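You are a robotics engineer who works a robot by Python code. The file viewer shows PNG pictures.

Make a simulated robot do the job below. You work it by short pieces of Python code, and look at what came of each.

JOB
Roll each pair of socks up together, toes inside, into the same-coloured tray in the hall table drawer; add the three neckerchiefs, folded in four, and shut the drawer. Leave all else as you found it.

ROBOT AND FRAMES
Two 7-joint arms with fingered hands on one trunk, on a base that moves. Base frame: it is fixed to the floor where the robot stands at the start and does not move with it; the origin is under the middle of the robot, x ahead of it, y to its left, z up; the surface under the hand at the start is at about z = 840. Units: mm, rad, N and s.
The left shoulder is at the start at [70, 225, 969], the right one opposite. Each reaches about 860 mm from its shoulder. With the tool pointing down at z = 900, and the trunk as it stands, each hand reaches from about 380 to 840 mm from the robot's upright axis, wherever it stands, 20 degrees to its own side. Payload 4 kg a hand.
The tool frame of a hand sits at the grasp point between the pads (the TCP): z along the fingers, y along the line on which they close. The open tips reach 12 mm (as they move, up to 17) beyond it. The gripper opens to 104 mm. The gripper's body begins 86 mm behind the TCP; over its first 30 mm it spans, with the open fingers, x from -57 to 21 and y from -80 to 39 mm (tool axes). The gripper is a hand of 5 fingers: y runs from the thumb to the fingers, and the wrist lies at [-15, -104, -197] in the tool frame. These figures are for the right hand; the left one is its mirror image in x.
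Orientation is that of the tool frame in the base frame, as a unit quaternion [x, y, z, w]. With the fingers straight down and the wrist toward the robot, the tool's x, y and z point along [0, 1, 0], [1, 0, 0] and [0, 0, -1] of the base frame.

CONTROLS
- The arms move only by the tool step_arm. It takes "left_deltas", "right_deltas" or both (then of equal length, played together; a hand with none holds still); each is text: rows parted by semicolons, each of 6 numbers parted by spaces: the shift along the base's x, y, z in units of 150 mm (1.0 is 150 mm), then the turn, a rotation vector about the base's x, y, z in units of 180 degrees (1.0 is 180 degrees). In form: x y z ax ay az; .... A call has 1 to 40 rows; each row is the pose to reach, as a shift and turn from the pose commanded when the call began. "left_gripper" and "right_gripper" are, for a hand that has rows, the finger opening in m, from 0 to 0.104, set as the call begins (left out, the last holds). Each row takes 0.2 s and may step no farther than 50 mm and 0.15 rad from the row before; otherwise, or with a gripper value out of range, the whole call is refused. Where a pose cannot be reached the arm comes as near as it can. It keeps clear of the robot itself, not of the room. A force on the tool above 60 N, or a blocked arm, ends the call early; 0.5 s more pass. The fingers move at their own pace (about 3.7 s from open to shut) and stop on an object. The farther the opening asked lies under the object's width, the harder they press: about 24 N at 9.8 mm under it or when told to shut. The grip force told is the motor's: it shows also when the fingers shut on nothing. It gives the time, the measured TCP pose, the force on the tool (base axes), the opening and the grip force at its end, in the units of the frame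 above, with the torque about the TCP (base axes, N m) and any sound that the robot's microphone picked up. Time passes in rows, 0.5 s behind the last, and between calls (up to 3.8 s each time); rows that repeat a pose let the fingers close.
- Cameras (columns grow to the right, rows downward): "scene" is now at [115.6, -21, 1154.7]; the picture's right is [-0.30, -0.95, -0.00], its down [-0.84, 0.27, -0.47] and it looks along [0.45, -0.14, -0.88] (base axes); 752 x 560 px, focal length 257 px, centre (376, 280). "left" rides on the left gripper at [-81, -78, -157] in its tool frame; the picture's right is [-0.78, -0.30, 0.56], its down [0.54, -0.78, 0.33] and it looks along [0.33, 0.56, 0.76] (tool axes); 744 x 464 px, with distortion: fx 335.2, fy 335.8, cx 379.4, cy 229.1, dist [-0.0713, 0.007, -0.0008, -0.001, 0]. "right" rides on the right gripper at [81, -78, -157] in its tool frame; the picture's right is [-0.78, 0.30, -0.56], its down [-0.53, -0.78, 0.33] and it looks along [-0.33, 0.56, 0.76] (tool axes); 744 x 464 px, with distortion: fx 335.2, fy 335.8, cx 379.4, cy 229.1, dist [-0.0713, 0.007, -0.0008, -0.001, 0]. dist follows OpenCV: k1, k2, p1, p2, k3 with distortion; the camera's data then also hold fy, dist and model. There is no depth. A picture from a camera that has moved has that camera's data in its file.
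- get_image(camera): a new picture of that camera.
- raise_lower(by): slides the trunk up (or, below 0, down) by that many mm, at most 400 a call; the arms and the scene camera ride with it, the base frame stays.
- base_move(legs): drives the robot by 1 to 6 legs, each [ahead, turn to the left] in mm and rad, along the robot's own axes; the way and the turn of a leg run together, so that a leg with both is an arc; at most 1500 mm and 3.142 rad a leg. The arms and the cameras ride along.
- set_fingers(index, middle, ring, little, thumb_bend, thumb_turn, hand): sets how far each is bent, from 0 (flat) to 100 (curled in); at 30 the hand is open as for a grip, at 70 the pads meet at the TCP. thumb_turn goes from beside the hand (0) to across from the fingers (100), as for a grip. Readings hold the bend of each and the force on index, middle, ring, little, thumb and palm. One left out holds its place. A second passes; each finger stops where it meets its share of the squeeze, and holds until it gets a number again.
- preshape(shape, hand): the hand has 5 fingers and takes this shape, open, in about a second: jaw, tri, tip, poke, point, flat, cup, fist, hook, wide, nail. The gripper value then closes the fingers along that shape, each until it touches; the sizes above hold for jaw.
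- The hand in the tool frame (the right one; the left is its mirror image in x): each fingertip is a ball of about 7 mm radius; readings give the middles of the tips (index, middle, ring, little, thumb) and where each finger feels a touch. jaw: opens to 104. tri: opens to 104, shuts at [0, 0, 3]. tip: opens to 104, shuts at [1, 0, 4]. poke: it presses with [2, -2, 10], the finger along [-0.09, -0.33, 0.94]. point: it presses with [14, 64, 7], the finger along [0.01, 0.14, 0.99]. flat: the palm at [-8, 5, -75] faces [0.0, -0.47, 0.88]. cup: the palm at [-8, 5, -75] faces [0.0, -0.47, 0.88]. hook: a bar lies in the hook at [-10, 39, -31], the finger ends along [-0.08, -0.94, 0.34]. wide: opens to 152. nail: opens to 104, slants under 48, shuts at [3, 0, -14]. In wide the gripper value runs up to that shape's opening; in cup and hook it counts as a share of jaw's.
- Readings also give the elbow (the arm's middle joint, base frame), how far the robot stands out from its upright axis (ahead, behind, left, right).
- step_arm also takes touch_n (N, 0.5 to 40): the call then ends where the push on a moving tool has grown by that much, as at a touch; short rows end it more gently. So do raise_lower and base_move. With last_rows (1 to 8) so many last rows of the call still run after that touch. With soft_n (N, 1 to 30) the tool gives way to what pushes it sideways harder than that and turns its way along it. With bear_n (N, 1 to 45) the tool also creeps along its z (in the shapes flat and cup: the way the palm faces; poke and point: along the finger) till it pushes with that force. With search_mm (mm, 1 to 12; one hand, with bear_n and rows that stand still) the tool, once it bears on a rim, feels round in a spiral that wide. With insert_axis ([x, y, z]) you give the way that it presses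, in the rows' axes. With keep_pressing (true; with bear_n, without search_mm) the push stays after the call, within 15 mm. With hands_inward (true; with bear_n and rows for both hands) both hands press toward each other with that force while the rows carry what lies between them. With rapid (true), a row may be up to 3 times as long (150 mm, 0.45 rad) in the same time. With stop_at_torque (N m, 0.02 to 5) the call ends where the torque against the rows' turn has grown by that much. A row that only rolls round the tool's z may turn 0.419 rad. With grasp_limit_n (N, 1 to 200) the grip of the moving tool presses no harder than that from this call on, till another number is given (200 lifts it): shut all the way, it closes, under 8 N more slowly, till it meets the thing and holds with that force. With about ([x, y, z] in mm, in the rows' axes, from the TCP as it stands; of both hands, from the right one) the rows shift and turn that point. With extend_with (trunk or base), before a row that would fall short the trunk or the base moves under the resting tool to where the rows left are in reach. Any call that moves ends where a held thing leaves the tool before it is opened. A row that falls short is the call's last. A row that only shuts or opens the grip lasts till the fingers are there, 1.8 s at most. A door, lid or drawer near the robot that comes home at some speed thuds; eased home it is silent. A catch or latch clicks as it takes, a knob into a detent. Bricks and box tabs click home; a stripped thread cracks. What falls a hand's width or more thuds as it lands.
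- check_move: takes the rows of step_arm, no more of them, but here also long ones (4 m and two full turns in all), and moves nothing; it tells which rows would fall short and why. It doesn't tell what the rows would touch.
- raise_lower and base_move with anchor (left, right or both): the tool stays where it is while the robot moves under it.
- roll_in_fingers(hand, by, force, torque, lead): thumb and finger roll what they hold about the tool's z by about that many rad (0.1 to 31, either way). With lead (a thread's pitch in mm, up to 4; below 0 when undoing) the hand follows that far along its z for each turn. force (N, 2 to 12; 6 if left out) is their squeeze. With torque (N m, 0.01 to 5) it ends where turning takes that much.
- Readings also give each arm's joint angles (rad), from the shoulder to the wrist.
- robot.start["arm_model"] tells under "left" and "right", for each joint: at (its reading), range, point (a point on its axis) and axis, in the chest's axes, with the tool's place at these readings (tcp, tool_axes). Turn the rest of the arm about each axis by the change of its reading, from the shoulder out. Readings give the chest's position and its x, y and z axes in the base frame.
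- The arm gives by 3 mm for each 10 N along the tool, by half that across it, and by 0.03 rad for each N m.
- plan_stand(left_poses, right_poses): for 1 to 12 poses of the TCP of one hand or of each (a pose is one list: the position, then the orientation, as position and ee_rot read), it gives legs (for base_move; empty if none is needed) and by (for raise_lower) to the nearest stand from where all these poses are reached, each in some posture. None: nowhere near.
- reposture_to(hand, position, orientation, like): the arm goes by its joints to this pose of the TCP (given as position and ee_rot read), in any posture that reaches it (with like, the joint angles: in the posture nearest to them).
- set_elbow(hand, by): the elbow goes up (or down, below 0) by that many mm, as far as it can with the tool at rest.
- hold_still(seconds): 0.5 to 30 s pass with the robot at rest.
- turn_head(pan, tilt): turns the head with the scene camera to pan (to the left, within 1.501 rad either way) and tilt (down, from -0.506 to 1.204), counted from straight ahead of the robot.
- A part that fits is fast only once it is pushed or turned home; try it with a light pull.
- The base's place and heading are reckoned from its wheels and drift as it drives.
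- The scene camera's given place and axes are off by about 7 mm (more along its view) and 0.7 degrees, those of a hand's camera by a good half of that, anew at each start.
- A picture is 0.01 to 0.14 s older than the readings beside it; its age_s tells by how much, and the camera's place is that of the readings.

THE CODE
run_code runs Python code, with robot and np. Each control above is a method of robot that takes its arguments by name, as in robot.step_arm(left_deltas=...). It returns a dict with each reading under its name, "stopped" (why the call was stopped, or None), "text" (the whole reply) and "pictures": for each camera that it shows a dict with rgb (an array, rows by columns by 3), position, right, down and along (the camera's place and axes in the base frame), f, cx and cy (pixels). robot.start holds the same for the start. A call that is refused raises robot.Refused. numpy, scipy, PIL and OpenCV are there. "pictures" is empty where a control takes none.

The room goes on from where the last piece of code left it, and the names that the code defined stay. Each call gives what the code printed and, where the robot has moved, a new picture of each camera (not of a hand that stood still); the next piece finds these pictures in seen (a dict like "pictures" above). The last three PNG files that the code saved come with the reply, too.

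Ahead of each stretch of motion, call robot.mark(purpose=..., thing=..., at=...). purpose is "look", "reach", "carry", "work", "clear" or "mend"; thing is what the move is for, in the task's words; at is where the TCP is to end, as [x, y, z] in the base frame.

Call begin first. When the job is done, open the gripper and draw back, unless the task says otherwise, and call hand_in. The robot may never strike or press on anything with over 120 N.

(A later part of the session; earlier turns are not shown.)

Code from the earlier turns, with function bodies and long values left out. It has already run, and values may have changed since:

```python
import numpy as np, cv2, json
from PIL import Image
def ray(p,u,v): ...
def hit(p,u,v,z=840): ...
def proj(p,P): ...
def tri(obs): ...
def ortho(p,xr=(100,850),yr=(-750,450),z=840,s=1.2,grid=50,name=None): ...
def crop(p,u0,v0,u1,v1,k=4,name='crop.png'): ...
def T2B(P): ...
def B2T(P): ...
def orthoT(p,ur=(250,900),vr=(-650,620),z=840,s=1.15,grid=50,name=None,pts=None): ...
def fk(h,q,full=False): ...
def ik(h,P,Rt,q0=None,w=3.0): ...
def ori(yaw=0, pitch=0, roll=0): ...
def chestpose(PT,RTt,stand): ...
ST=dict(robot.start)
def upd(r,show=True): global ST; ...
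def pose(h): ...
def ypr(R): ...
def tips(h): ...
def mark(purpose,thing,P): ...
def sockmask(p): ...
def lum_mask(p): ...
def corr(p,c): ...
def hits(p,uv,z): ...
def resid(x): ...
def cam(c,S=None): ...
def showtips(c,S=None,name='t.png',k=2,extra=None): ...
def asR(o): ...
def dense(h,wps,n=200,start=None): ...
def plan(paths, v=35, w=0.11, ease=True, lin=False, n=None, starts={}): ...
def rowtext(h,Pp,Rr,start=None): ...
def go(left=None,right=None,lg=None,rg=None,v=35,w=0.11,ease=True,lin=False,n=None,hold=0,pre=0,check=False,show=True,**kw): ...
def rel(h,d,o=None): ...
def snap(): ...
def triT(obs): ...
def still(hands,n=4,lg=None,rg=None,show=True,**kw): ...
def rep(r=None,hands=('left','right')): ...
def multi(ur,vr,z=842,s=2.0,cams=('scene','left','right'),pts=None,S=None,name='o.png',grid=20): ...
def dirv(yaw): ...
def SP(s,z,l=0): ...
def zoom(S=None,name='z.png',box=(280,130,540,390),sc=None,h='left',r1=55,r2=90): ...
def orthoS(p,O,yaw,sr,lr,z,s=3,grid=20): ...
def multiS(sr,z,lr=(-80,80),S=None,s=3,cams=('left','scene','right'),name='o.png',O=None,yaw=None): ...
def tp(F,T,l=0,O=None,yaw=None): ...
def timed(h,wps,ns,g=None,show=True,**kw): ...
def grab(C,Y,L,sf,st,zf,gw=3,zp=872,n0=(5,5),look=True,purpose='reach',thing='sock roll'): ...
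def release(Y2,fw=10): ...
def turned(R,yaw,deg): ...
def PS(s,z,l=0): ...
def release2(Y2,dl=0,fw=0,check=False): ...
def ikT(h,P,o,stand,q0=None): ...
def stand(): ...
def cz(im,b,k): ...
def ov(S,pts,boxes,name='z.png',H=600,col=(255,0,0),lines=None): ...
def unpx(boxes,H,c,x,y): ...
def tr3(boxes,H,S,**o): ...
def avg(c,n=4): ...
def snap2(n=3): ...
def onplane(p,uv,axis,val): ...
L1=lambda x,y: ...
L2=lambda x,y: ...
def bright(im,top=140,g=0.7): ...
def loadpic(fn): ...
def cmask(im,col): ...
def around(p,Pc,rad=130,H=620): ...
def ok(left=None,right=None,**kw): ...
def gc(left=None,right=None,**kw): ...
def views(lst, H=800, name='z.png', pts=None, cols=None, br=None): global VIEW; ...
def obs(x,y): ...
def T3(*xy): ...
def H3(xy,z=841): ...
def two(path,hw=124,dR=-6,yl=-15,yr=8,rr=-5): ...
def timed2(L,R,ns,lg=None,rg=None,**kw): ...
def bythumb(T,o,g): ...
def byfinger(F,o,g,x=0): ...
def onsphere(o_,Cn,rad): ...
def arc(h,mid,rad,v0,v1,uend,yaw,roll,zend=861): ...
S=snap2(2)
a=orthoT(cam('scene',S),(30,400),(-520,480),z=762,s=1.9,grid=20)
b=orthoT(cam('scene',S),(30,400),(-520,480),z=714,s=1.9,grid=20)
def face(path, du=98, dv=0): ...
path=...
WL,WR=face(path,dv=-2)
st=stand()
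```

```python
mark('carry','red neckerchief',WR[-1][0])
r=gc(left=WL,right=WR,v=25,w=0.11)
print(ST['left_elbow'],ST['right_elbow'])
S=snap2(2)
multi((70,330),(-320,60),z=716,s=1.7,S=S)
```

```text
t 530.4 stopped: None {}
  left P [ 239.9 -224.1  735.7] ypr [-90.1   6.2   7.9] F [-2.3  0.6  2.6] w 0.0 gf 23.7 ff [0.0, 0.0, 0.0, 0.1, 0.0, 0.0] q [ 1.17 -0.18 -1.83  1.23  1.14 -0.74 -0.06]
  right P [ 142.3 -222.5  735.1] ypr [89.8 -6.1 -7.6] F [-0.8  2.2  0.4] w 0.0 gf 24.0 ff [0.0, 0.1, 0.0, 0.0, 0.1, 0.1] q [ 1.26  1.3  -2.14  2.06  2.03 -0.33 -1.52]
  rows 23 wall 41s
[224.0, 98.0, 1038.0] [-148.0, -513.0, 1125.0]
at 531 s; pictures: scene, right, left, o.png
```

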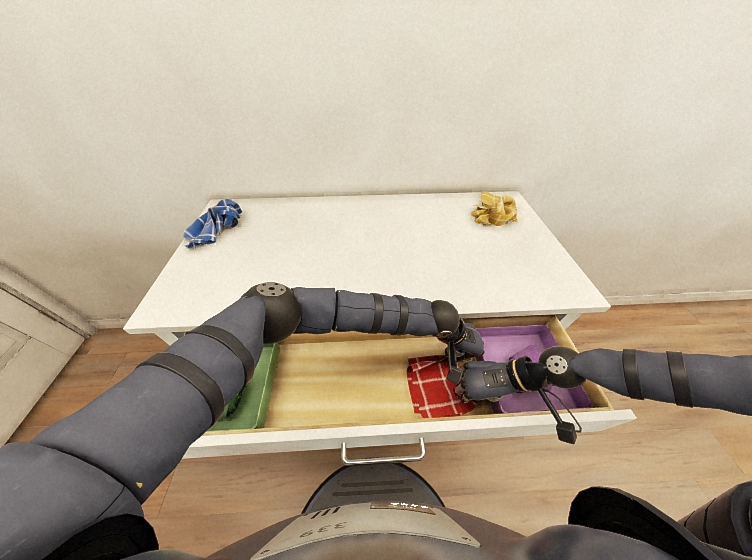

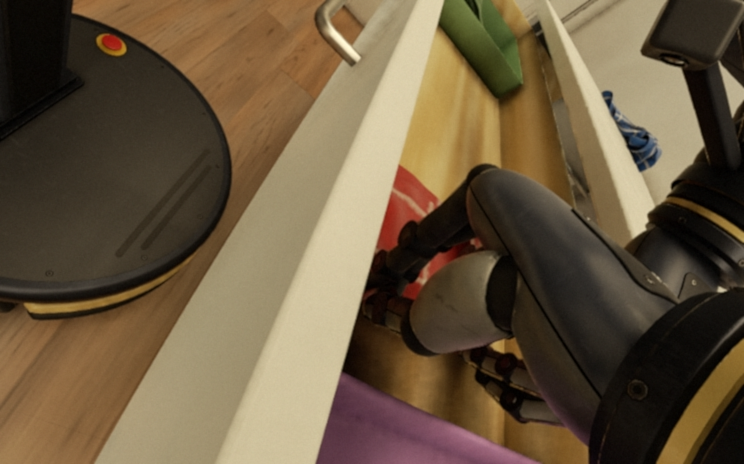

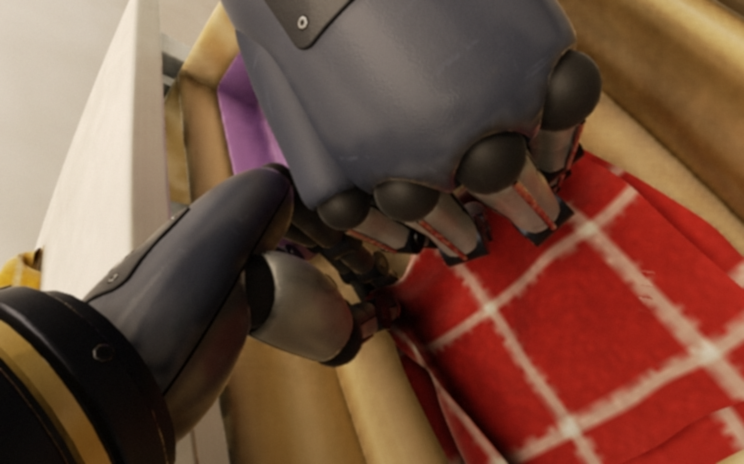

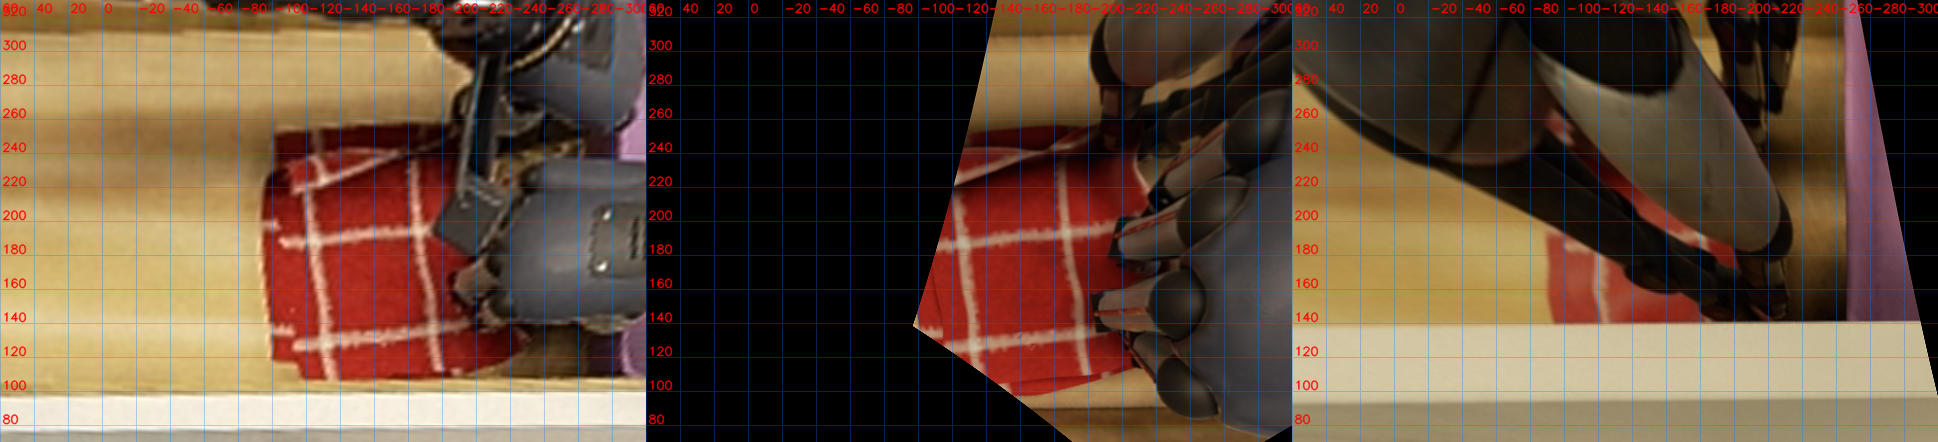

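```python
path=[(142,-222.5,736.5,6,8),(142,-228,748,6,8),(142,-232,775,5,8),(146,-225,850,2,8)]
WL,WR=face(path,dv=-2)
WL.append(((262,-150,950),(-70,-6,4)));WR.append(((175,-275,955),(62,-8,-4)))
mark('clear','red neckerchief',WR[-1][0])
r=timed2(WL,WR,[3,2,2,4,6],lg=26,rg=26)
S=snap2(3)
multi((70,330),(-320,60),z=716,s=1.7,S=S)
```

```text
t 534.7 stopped: None {}
  left P [ 263.  -149.8  949.8] ypr [-70.   -6.1   4. ] F [-1.7 -0.1  0.8] w 24.6 gf 0.1 ff [0.0, 0.1, 0.1, 0.1, 0.0, 0.1] q [ 1.26  0.19 -1.36  1.85  0.97 -1.12  0.4 ]
  right P [ 174.8 -275.3  954.8] ypr [62.1 -7.7 -3.9] F [-1.3  2.  -0.9] w 28.5 gf 0.2 ff [0.0, 0.0, 0.0, 0.1, 0.0, 0.0] q [ 1.7   1.78 -1.8   2.37  1.88 -0.82 -0.68]
  wall 20s
at 535 s; pictures: scene, right, left, o.png
```

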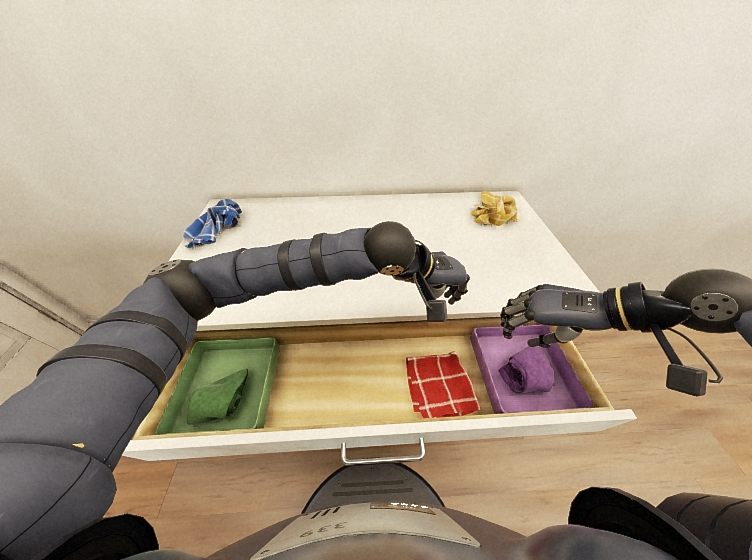

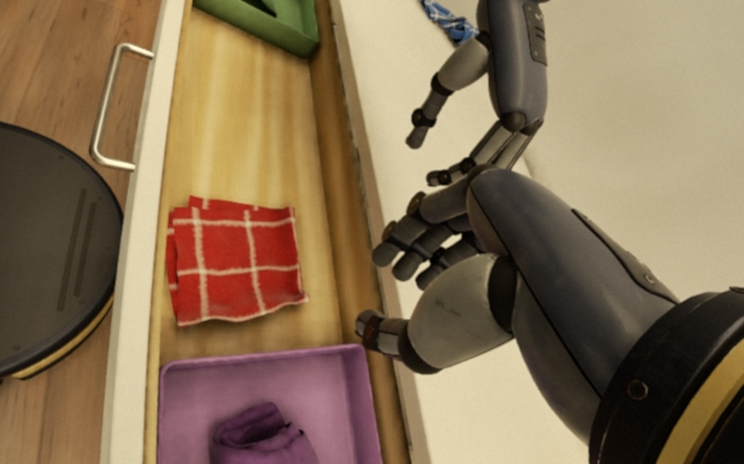

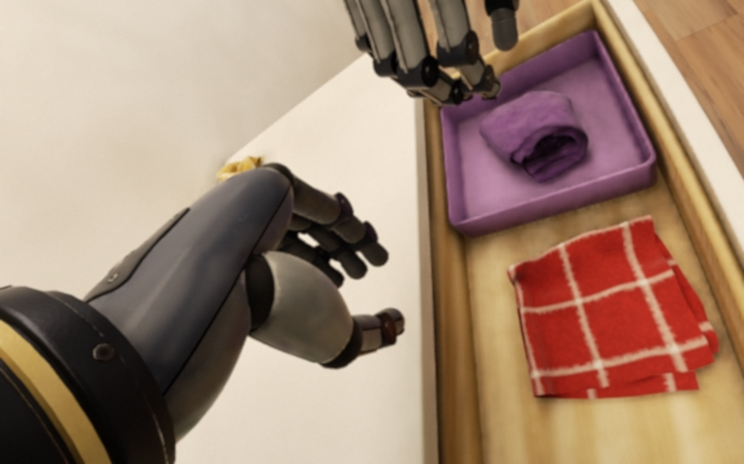

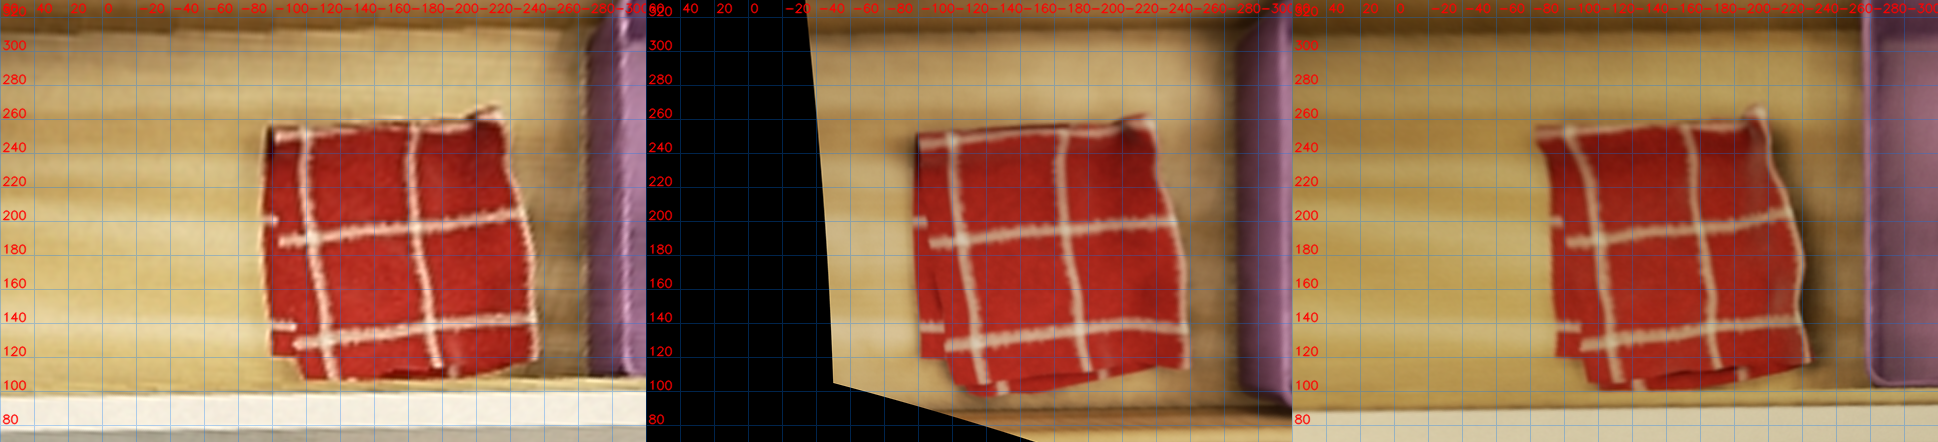

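```python
import glob,os
Sc=avg('scene',8)
fs=sorted(glob.glob('pics/*_right.json'))[-14:]
print(fs)
L=[(Sc,(720,-460,855),150)]
for f in fs:
    p=loadpic(f);u,v=proj(p,T2B(np.array([720,-460,855.])));print(f,B2T(p['position']).round(),round(u),round(v))
for f in sorted(glob.glob('pics/*_left.json'))[-14:]:
    p=loadpic(f);u,v=proj(p,T2B(np.array([720,-460,855.])));print(f,B2T(p['position']).round(),round(u),round(v))
views(L+[(S['left'],(720,-460,855),150)],H=800)
a=orthoT(Sc,(580,880),(-640,-300),z=850,s=2.5,grid=20);Image.fromarray(a).save('o.png')
```

```text
['pics/964_right.json', 'pics/965_right.json', 'pics/966_right.json', 'pics/973_right.json', 'pics/974_right.json', 'pics/975_right.json', 'pics/982_right.json', 'pics/983_right.json', 'pics/984_right.json', 'pics/993_right.json', 'pics/994_right.json', 'pics/995_right.json', 'pics/996_right.json', 'pics/998_right.json']
pics/964_right.json [ 465.  -16. 1011.] 575 398
pics/965_right.json [ 465.  -16. 1011.] 575 398
pics/966_right.json [ 465.  -16. 1011.] 575 398
pics/973_right.json [214.  -6. 973.] 553 269
pics/974_right.json [214.  -6. 973.] 553 269
pics/975_right.json [214.  -6. 973.] 553 269
pics/982_right.json [196.  -7. 959.] 536 277
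pics/983_right.json [196.  -7. 959.] 536 277
pics/984_right.json [196.  -7. 959.] 536 277
pics/993_right.json [ 200.  -55. 1084.] 633 489
pics/994_right.json [ 200.  -55. 1084.] 633 489
pics/995_right.json [ 200.  -55. 1084.] 633 489
pics/996_right.json [ 200.  -55. 1084.] 633 489
pics/998_right.json [ 200.  -55. 1084.] 633 489
pics/962_left.json [ 445.   90. 1019.] -10000 -10000
pics/963_left.json [ 445.   90. 1019.] -10000 -10000
pics/966_left.json [ 445.   90. 1019.] -10000 -10000
pics/971_left.json [224. 104. 980.] 622 -144
pics/972_left.json [224. 104. 980.] 622 -144
pics/975_left.json [224. 104. 980.] 622 -144
pics/980_left.json [212. 107. 967.] 634 -112
pics/981_left.json [212. 107. 967.] 634 -112
pics/984_left.json [212. 107. 967.] 634 -112
pics/990_left.json [ 254.  150. 1087.] 395 -11
pics/991_left.json [ 254.  150. 1087.] 395 -11
pics/992_left.json [ 254.  150. 1087.] 395 -11
pics/996_left.json [ 254.  150. 1087.] 395 -11
pics/998_left.json [ 254.  150. 1087.] 395 -11
at 535 s; pictures: z.png, o.png
```

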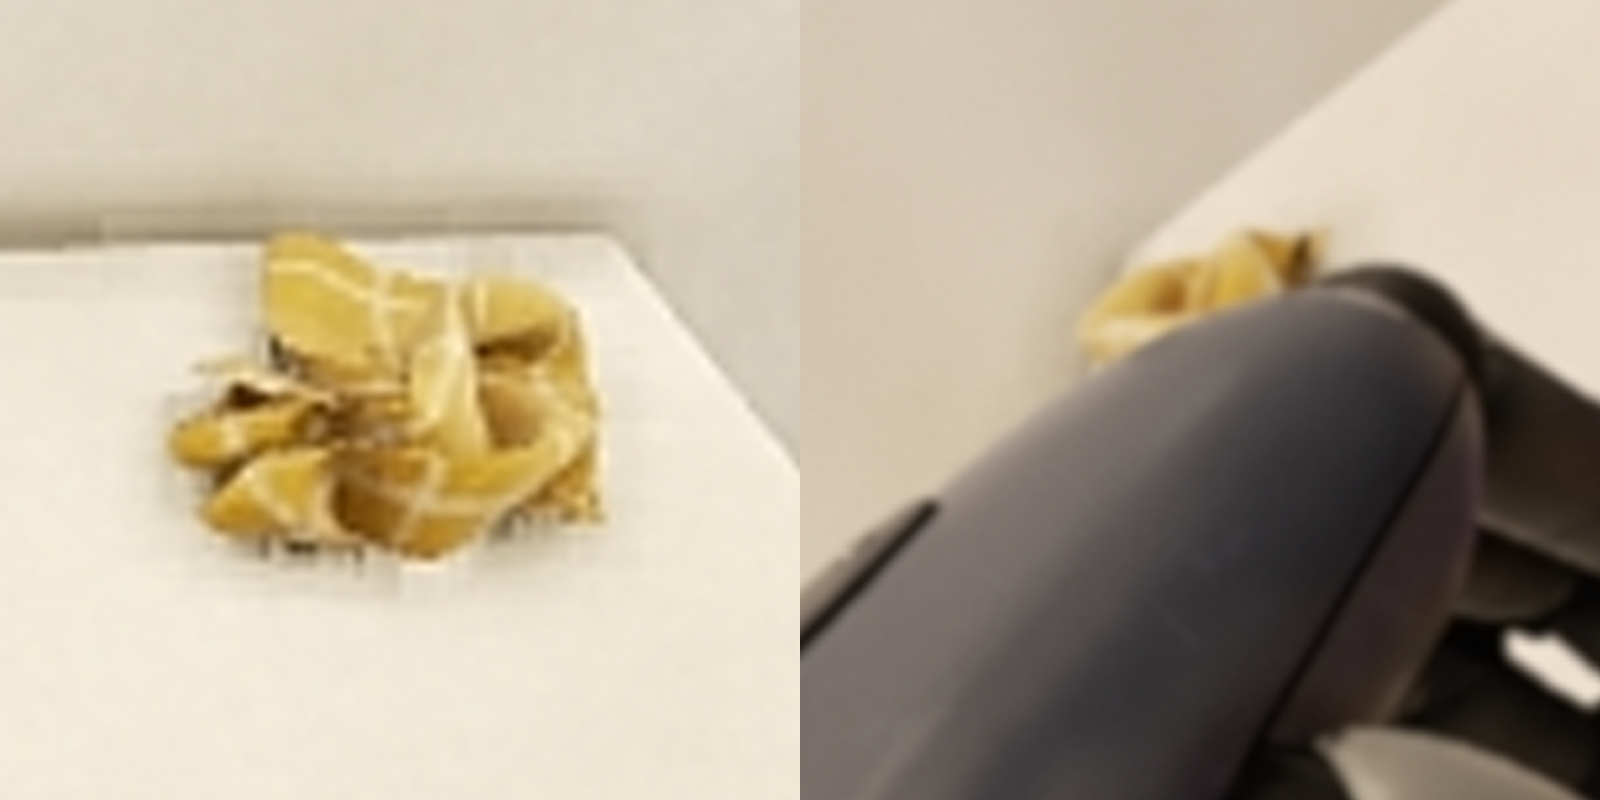

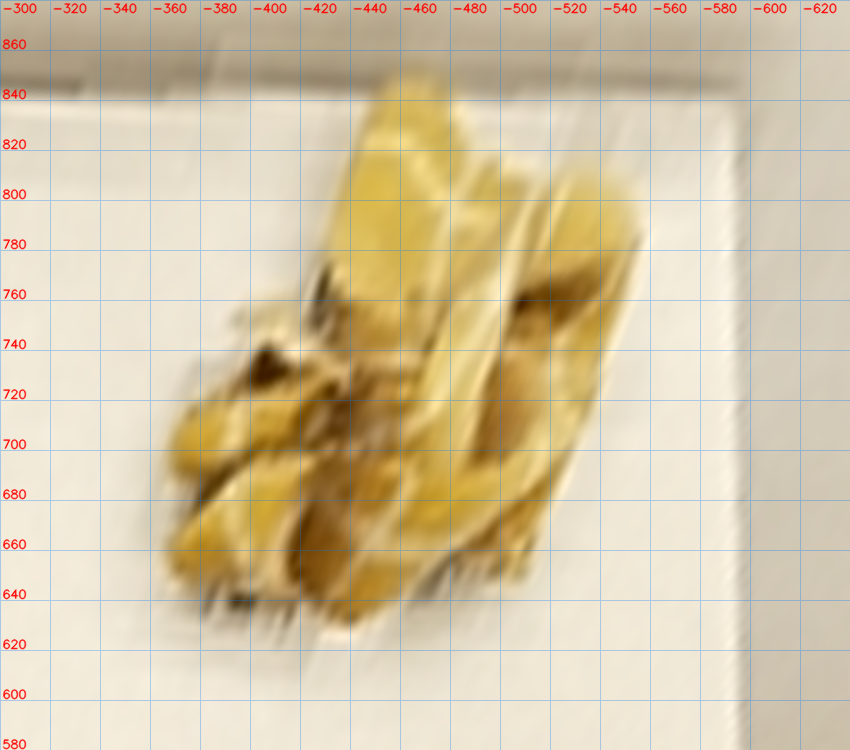

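```python
import json
def bestviews(P,n=8,cams=('right','left'),mind=40):
    out=[];Pb=T2B(np.array(P,float))
    for c in cams:
        for f in glob.glob('pics/*_%s.json'%c):
            try: j=json.load(open(f))
            except: continue
            pos=np.array(j.get('position',j.get('camera',{}).get('position',[0,0,0])) if isinstance(j,dict) else [0,0,0],float)
            out.append((np.linalg.norm(pos-Pb),f,pos))
    out.sort(key=lambda t:t[0]);res=[];used=[]
    for d,f,pos in out:
        if any(np.linalg.norm(pos-q)<mind for q in used): continue
        p=loadpic(f);u,v=proj(p,Pb)
        if 30<u<714 and 30<v<434 and np.dot(Pb-p['position'],p['along'])>0:
            res.append((f,p,round(d)));used.append(pos)
        if len(res)>=n: break
    return res
print(open(sorted(glob.glob('pics/*_right.json'))[0]).read()[:400])
B=bestviews((720,-460,855),12)
print([(f,d,B2T(p['position']).round().tolist()) for f,p,d in B])
views([(p,(720,-460,855),140) for f,p,d in B],H=480,cols=4)
```

```text
{"position": [354.1, -280.0, 1117.3], "right": [0.2979, -0.7753, 0.557], "down": [-0.7763, -0.5364, -0.3314], "along": [0.5556, -0.3336, -0.7616], "f": 335.2, "cx": 379.4, "cy": 229.1, "fy": 335.8, "dist": [-0.0713, 0.007, -0.0008, -0.001, 0], "model": "radial", "age_s": 0.029}
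[('pics/209_right.json', 362, [590.0, -156.0, 1009.0]), ('pics/001_right.json', 491, [414.0, -174.0, 1116.0]), ('pics/717_right.json', 517, [483.0, -44.0, 1056.0]), ('pics/015_right.json', 524, [603.0, 31.0, 1008.0]), ('pics/965_right.json', 532, [465.0, -16.0, 1011.0]), ('pics/756_right.json', 574, [437.0, 18.0, 1011.0]), ('pics/810_left.json', 598, [375.0, 7.0, 1011.0]), ('pics/004_right.json', 621, [415.0, -174.0, 1315.0]), ('pics/780_right.json', 634, [243.0, -93.0, 1065.0]), ('pics/818_left.json', 639, [378.0, 41.0, 1064.0]), ('pics/746_right.json', 653, [316.0, 24.0, 1036.0]), ('pics/595_right.json', 658, [104.0, -296.0, 1019.0])]
at 535 s; pictures: z.png
```

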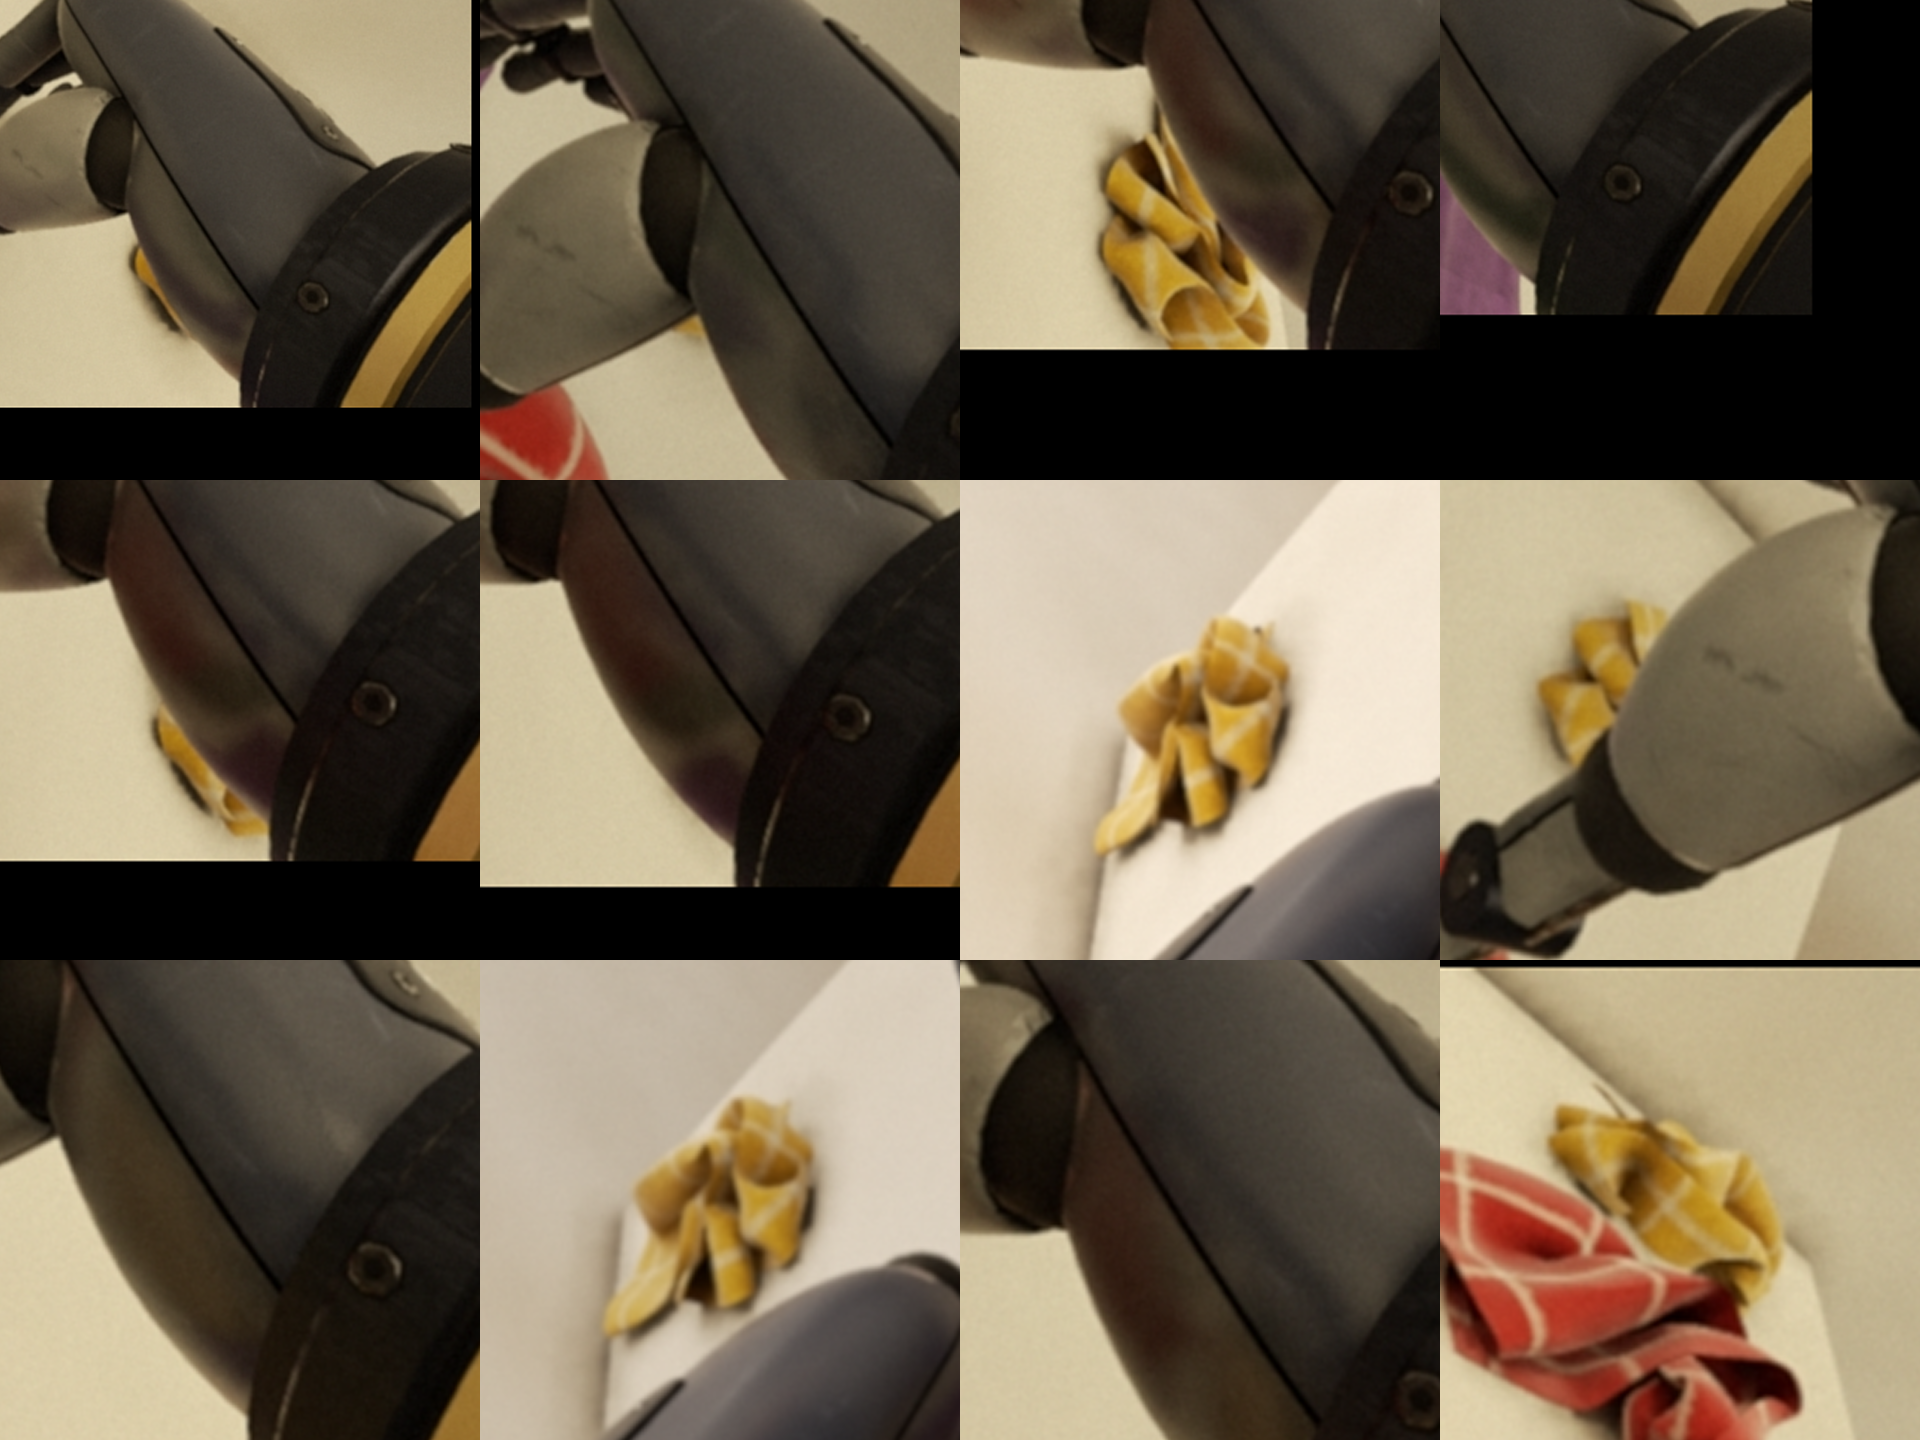

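```python
def predcam(h,P,o,S=None):
    p=dict((S or SS)[h]);P0,R0_=pose(h);Rn=ori(*o) if len(o)==3 else o
    M=Rn@R0_.T
    p['position']=T2B(np.array(P,float)+M@(B2T(p['position'])-P0))
    for k in ('right','down','along'): p[k]=T2B(M@B2T(np.array(p[k],float)))
    return p
def showpred(h,cands,pts,S):
    ims=[]
    for P,o in cands:
        p=predcam(h,P,o,S);im=S[h]['rgb'].copy()
        for j,q in enumerate(pts):
            a,b=proj(p,T2B(np.array(q,float)))
            if abs(a)<5000: cv2.circle(im,(int(a),int(b)),4,(0,255,255),-1);cv2.putText(im,str(j),(int(a)+5,int(b)),0,0.6,(0,0,255),2)
        cv2.putText(im,str((P,o))+str(B2T(p['position']).round()),(5,20),0,0.5,(0,0,255),1)
        ims.append(im)
    while len(ims)%2: ims.append(np.zeros_like(ims[0]))
    Image.fromarray(np.vstack([np.hstack(ims[i:i+2]) for i in range(0,len(ims),2)])).save('p.png')
def wd(h,P,o,zs=None):
    R=ori(*o);st=stand();sg=1 if h=='left' else -1
    w=np.array(P,float)+R@np.array([15*sg,-104,-197.]);a=np.radians(st[2])
    sh=np.array([st[0]+70*np.cos(a)-sg*225*np.sin(a),st[1]+70*np.sin(a)+sg*225*np.cos(a),zs or st[3]])
    return round(float(np.linalg.norm(w-sh)))
pts=[(660,-512,842),(650,-365,850),(750,-395,870),(830,-460,850),(780,-550,860),(630,-440,850)]
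c=[((585,-515,935),(10,-25,0)),((585,-540,935),(-10,-25,0)),((575,-550,930),(15,-10,-30)),((590,-545,915),(-15,-30,0))]
print([wd('right',*x) for x in c])
showpred('right',c,pts,S)
```

```text
[626, 603, 604, 600]
at 535 s; pictures: p.png
```

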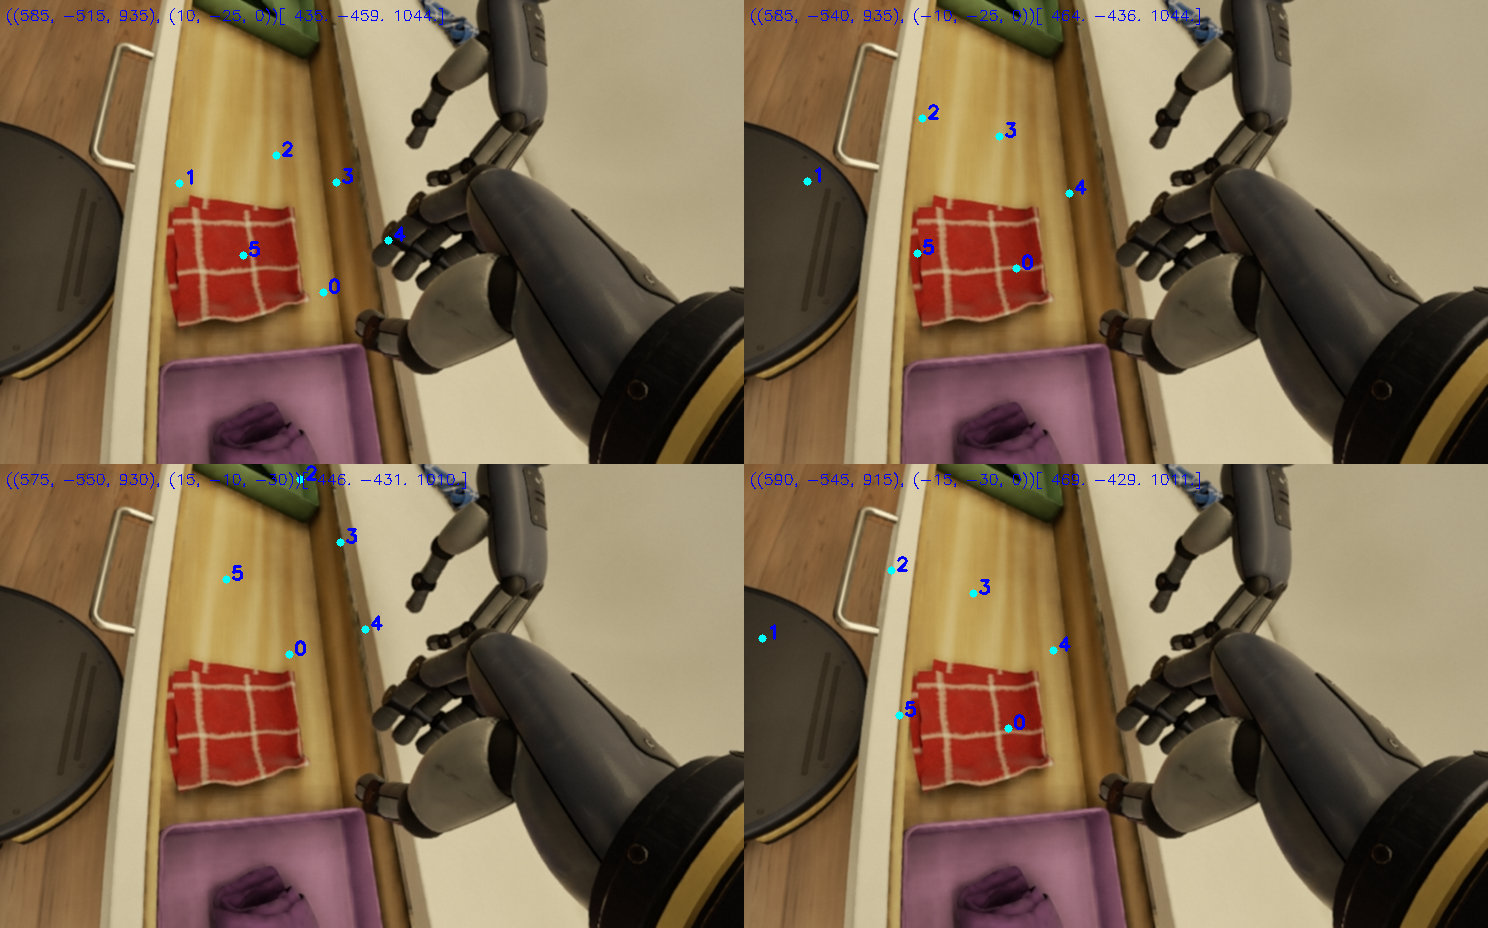

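```python
mark('reach','yellow neckerchief',(585,-540,935))
r=gc(left=[((320,-10,985),(-36,-6,-22)),((385,135,1015),(0,-5,-55))],right=[((385,-410,965),(25,-17,-2)),((585,-540,935),(-10,-25,0))],v=36,w=0.12,lg=34)
S=snap2(3)
views([(S['right'],(700,-470,855),130),(Sc,(700,-470,855),130)],H=950)
```

```text
t 538.4 stopped: None {}
  left P [ 385.   135.4 1014.7] ypr [  0.  -5. -55.] F [-3.  -0.7  1.8] w 31.2 gf 0.1 ff [0.1, 0.0, 0.1, 0.1, 0.0, 0.0] q [ 0.8   1.02 -0.8   1.97  1.3  -0.63  1.05]
  right P [ 584.9 -539.4  934.9] ypr [ -9.6 -24.9  -0.3] F [-3.1  0.2  1. ] w 28.5 gf 0.1 ff [0.0, 0.0, 0.0, 0.1, 0.1, 0.0] q [ 1.52  0.91 -1.87  0.82  1.56 -0.22  0.25]
  rows 16 wall 4s
at 538 s; pictures: scene, right, left, z.png
```

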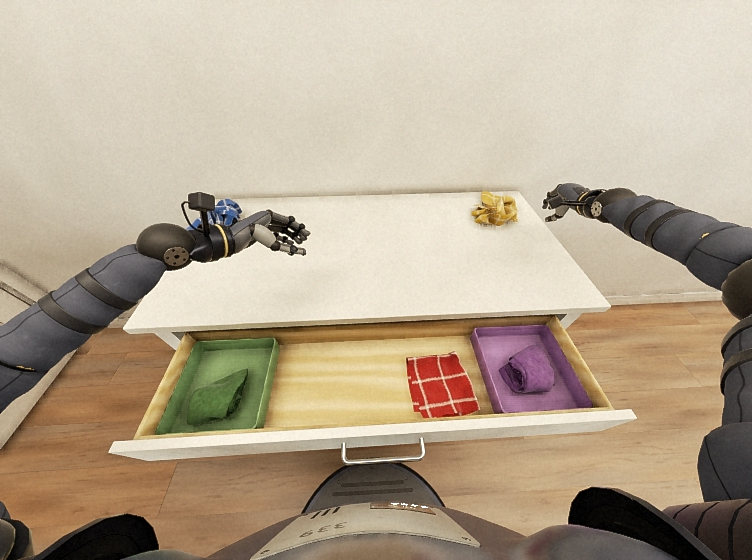

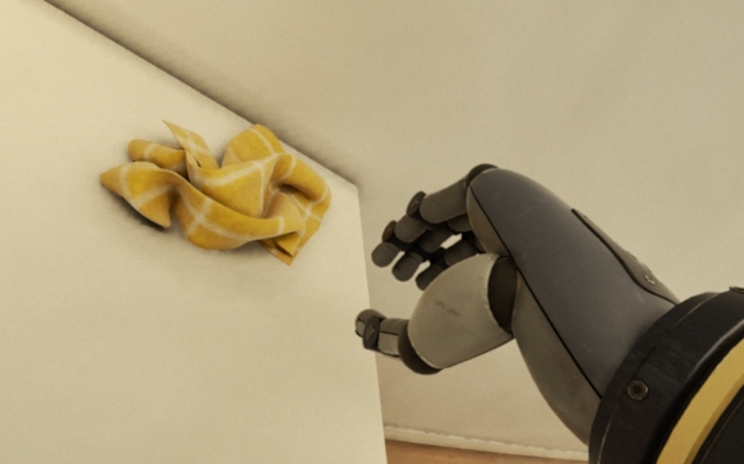

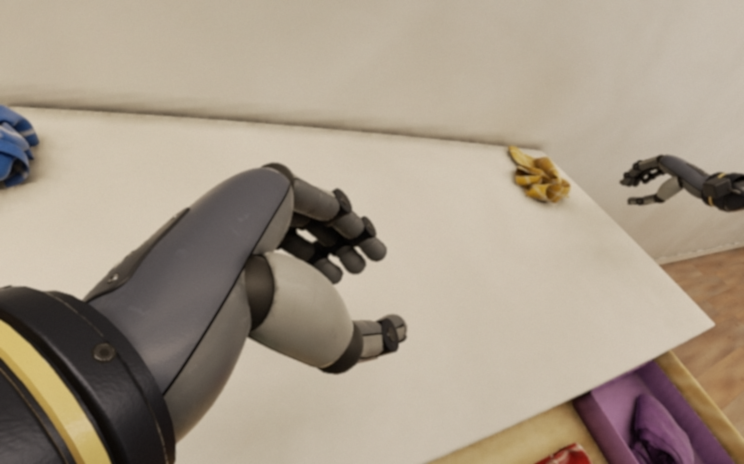

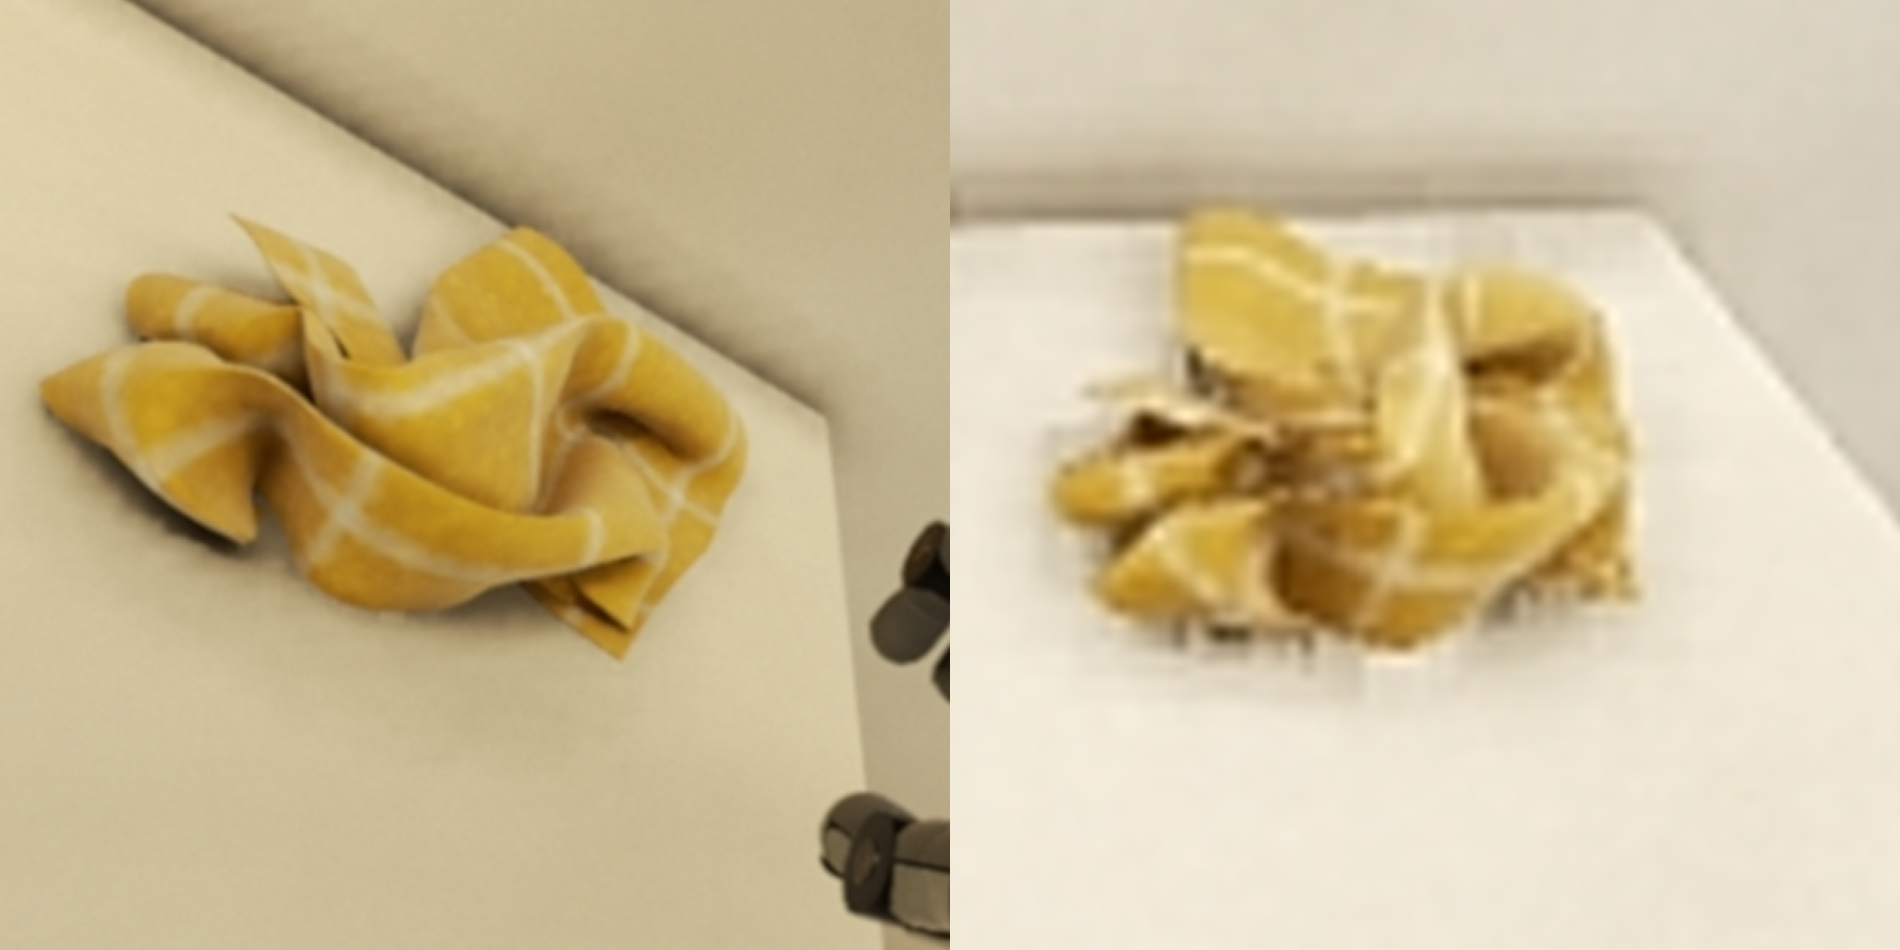

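```python
print('tip',T3((230,213),(1087,390)))
print('stack',T3((621,658),(1638,600)))
C0=np.array([715,-385,875.])
S4=snap2(5)
L=[(S4['right'],C0,60),(Sc,C0,60),(S4['left'],C0,60)]+[(loadpic('pics/%s.json'%n),C0,60) for n in ('717_right','810_left','004_right')]
views(L,H=640,cols=3)
```

```text
tip (array([ 736.9, -385. ,  864.3]), array([2.9, 2.9]))
stack (array([ 685.2, -534.7,  824.8]), array([2.7, 2.7]))
at 538 s; pictures: z.png
```

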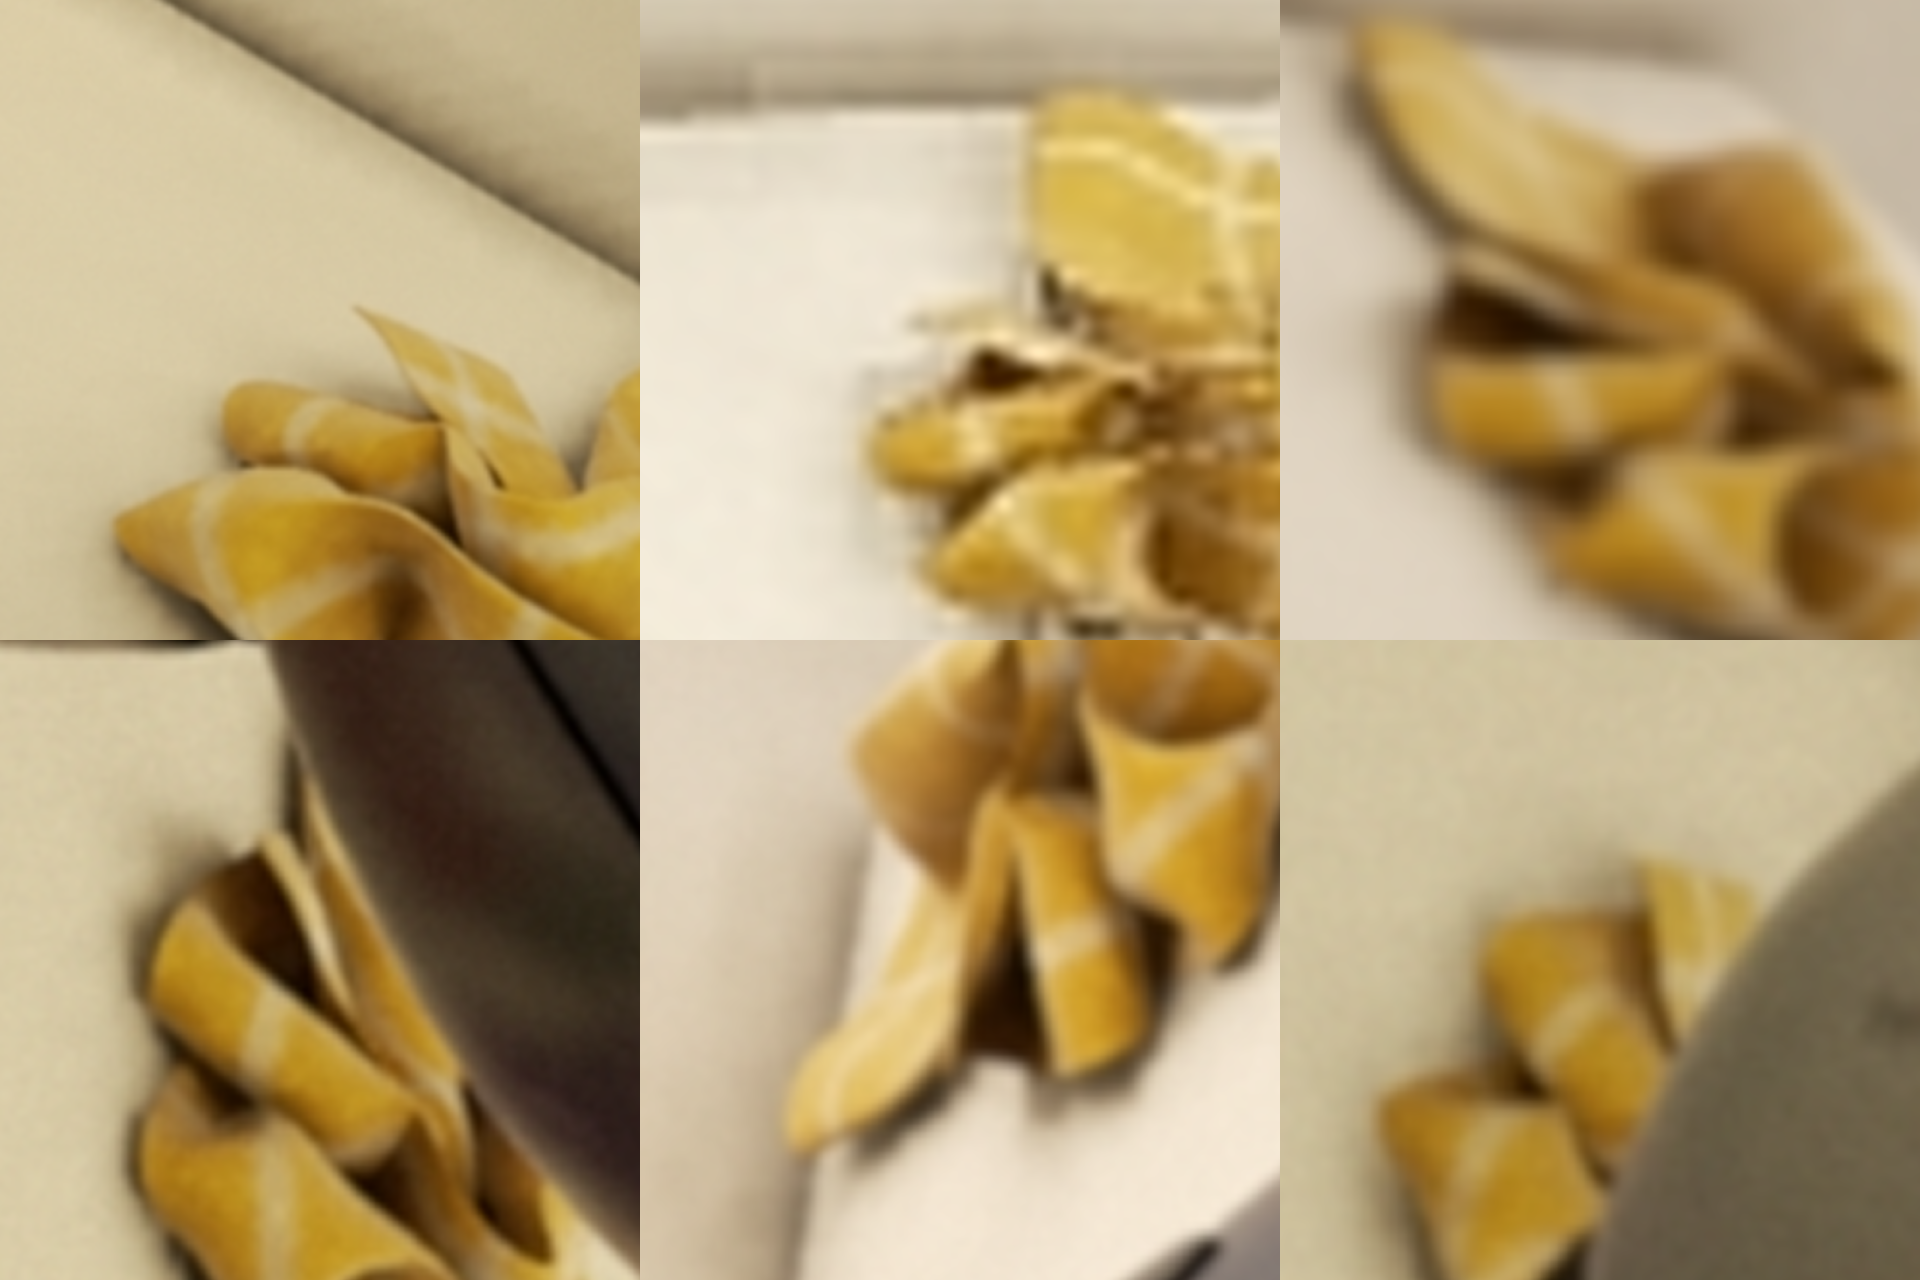

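```python
C1=np.array([665,-450,865.])
L=[(S4['right'],C1,80),(Sc,C1,80),(S4['left'],C1,80)]+[(loadpic('pics/%s.json'%n),C1,80) for n in ('717_right','810_left','595_right')]
views(L,H=640,cols=3)
```

```text
at 538 s; pictures: z.png
```

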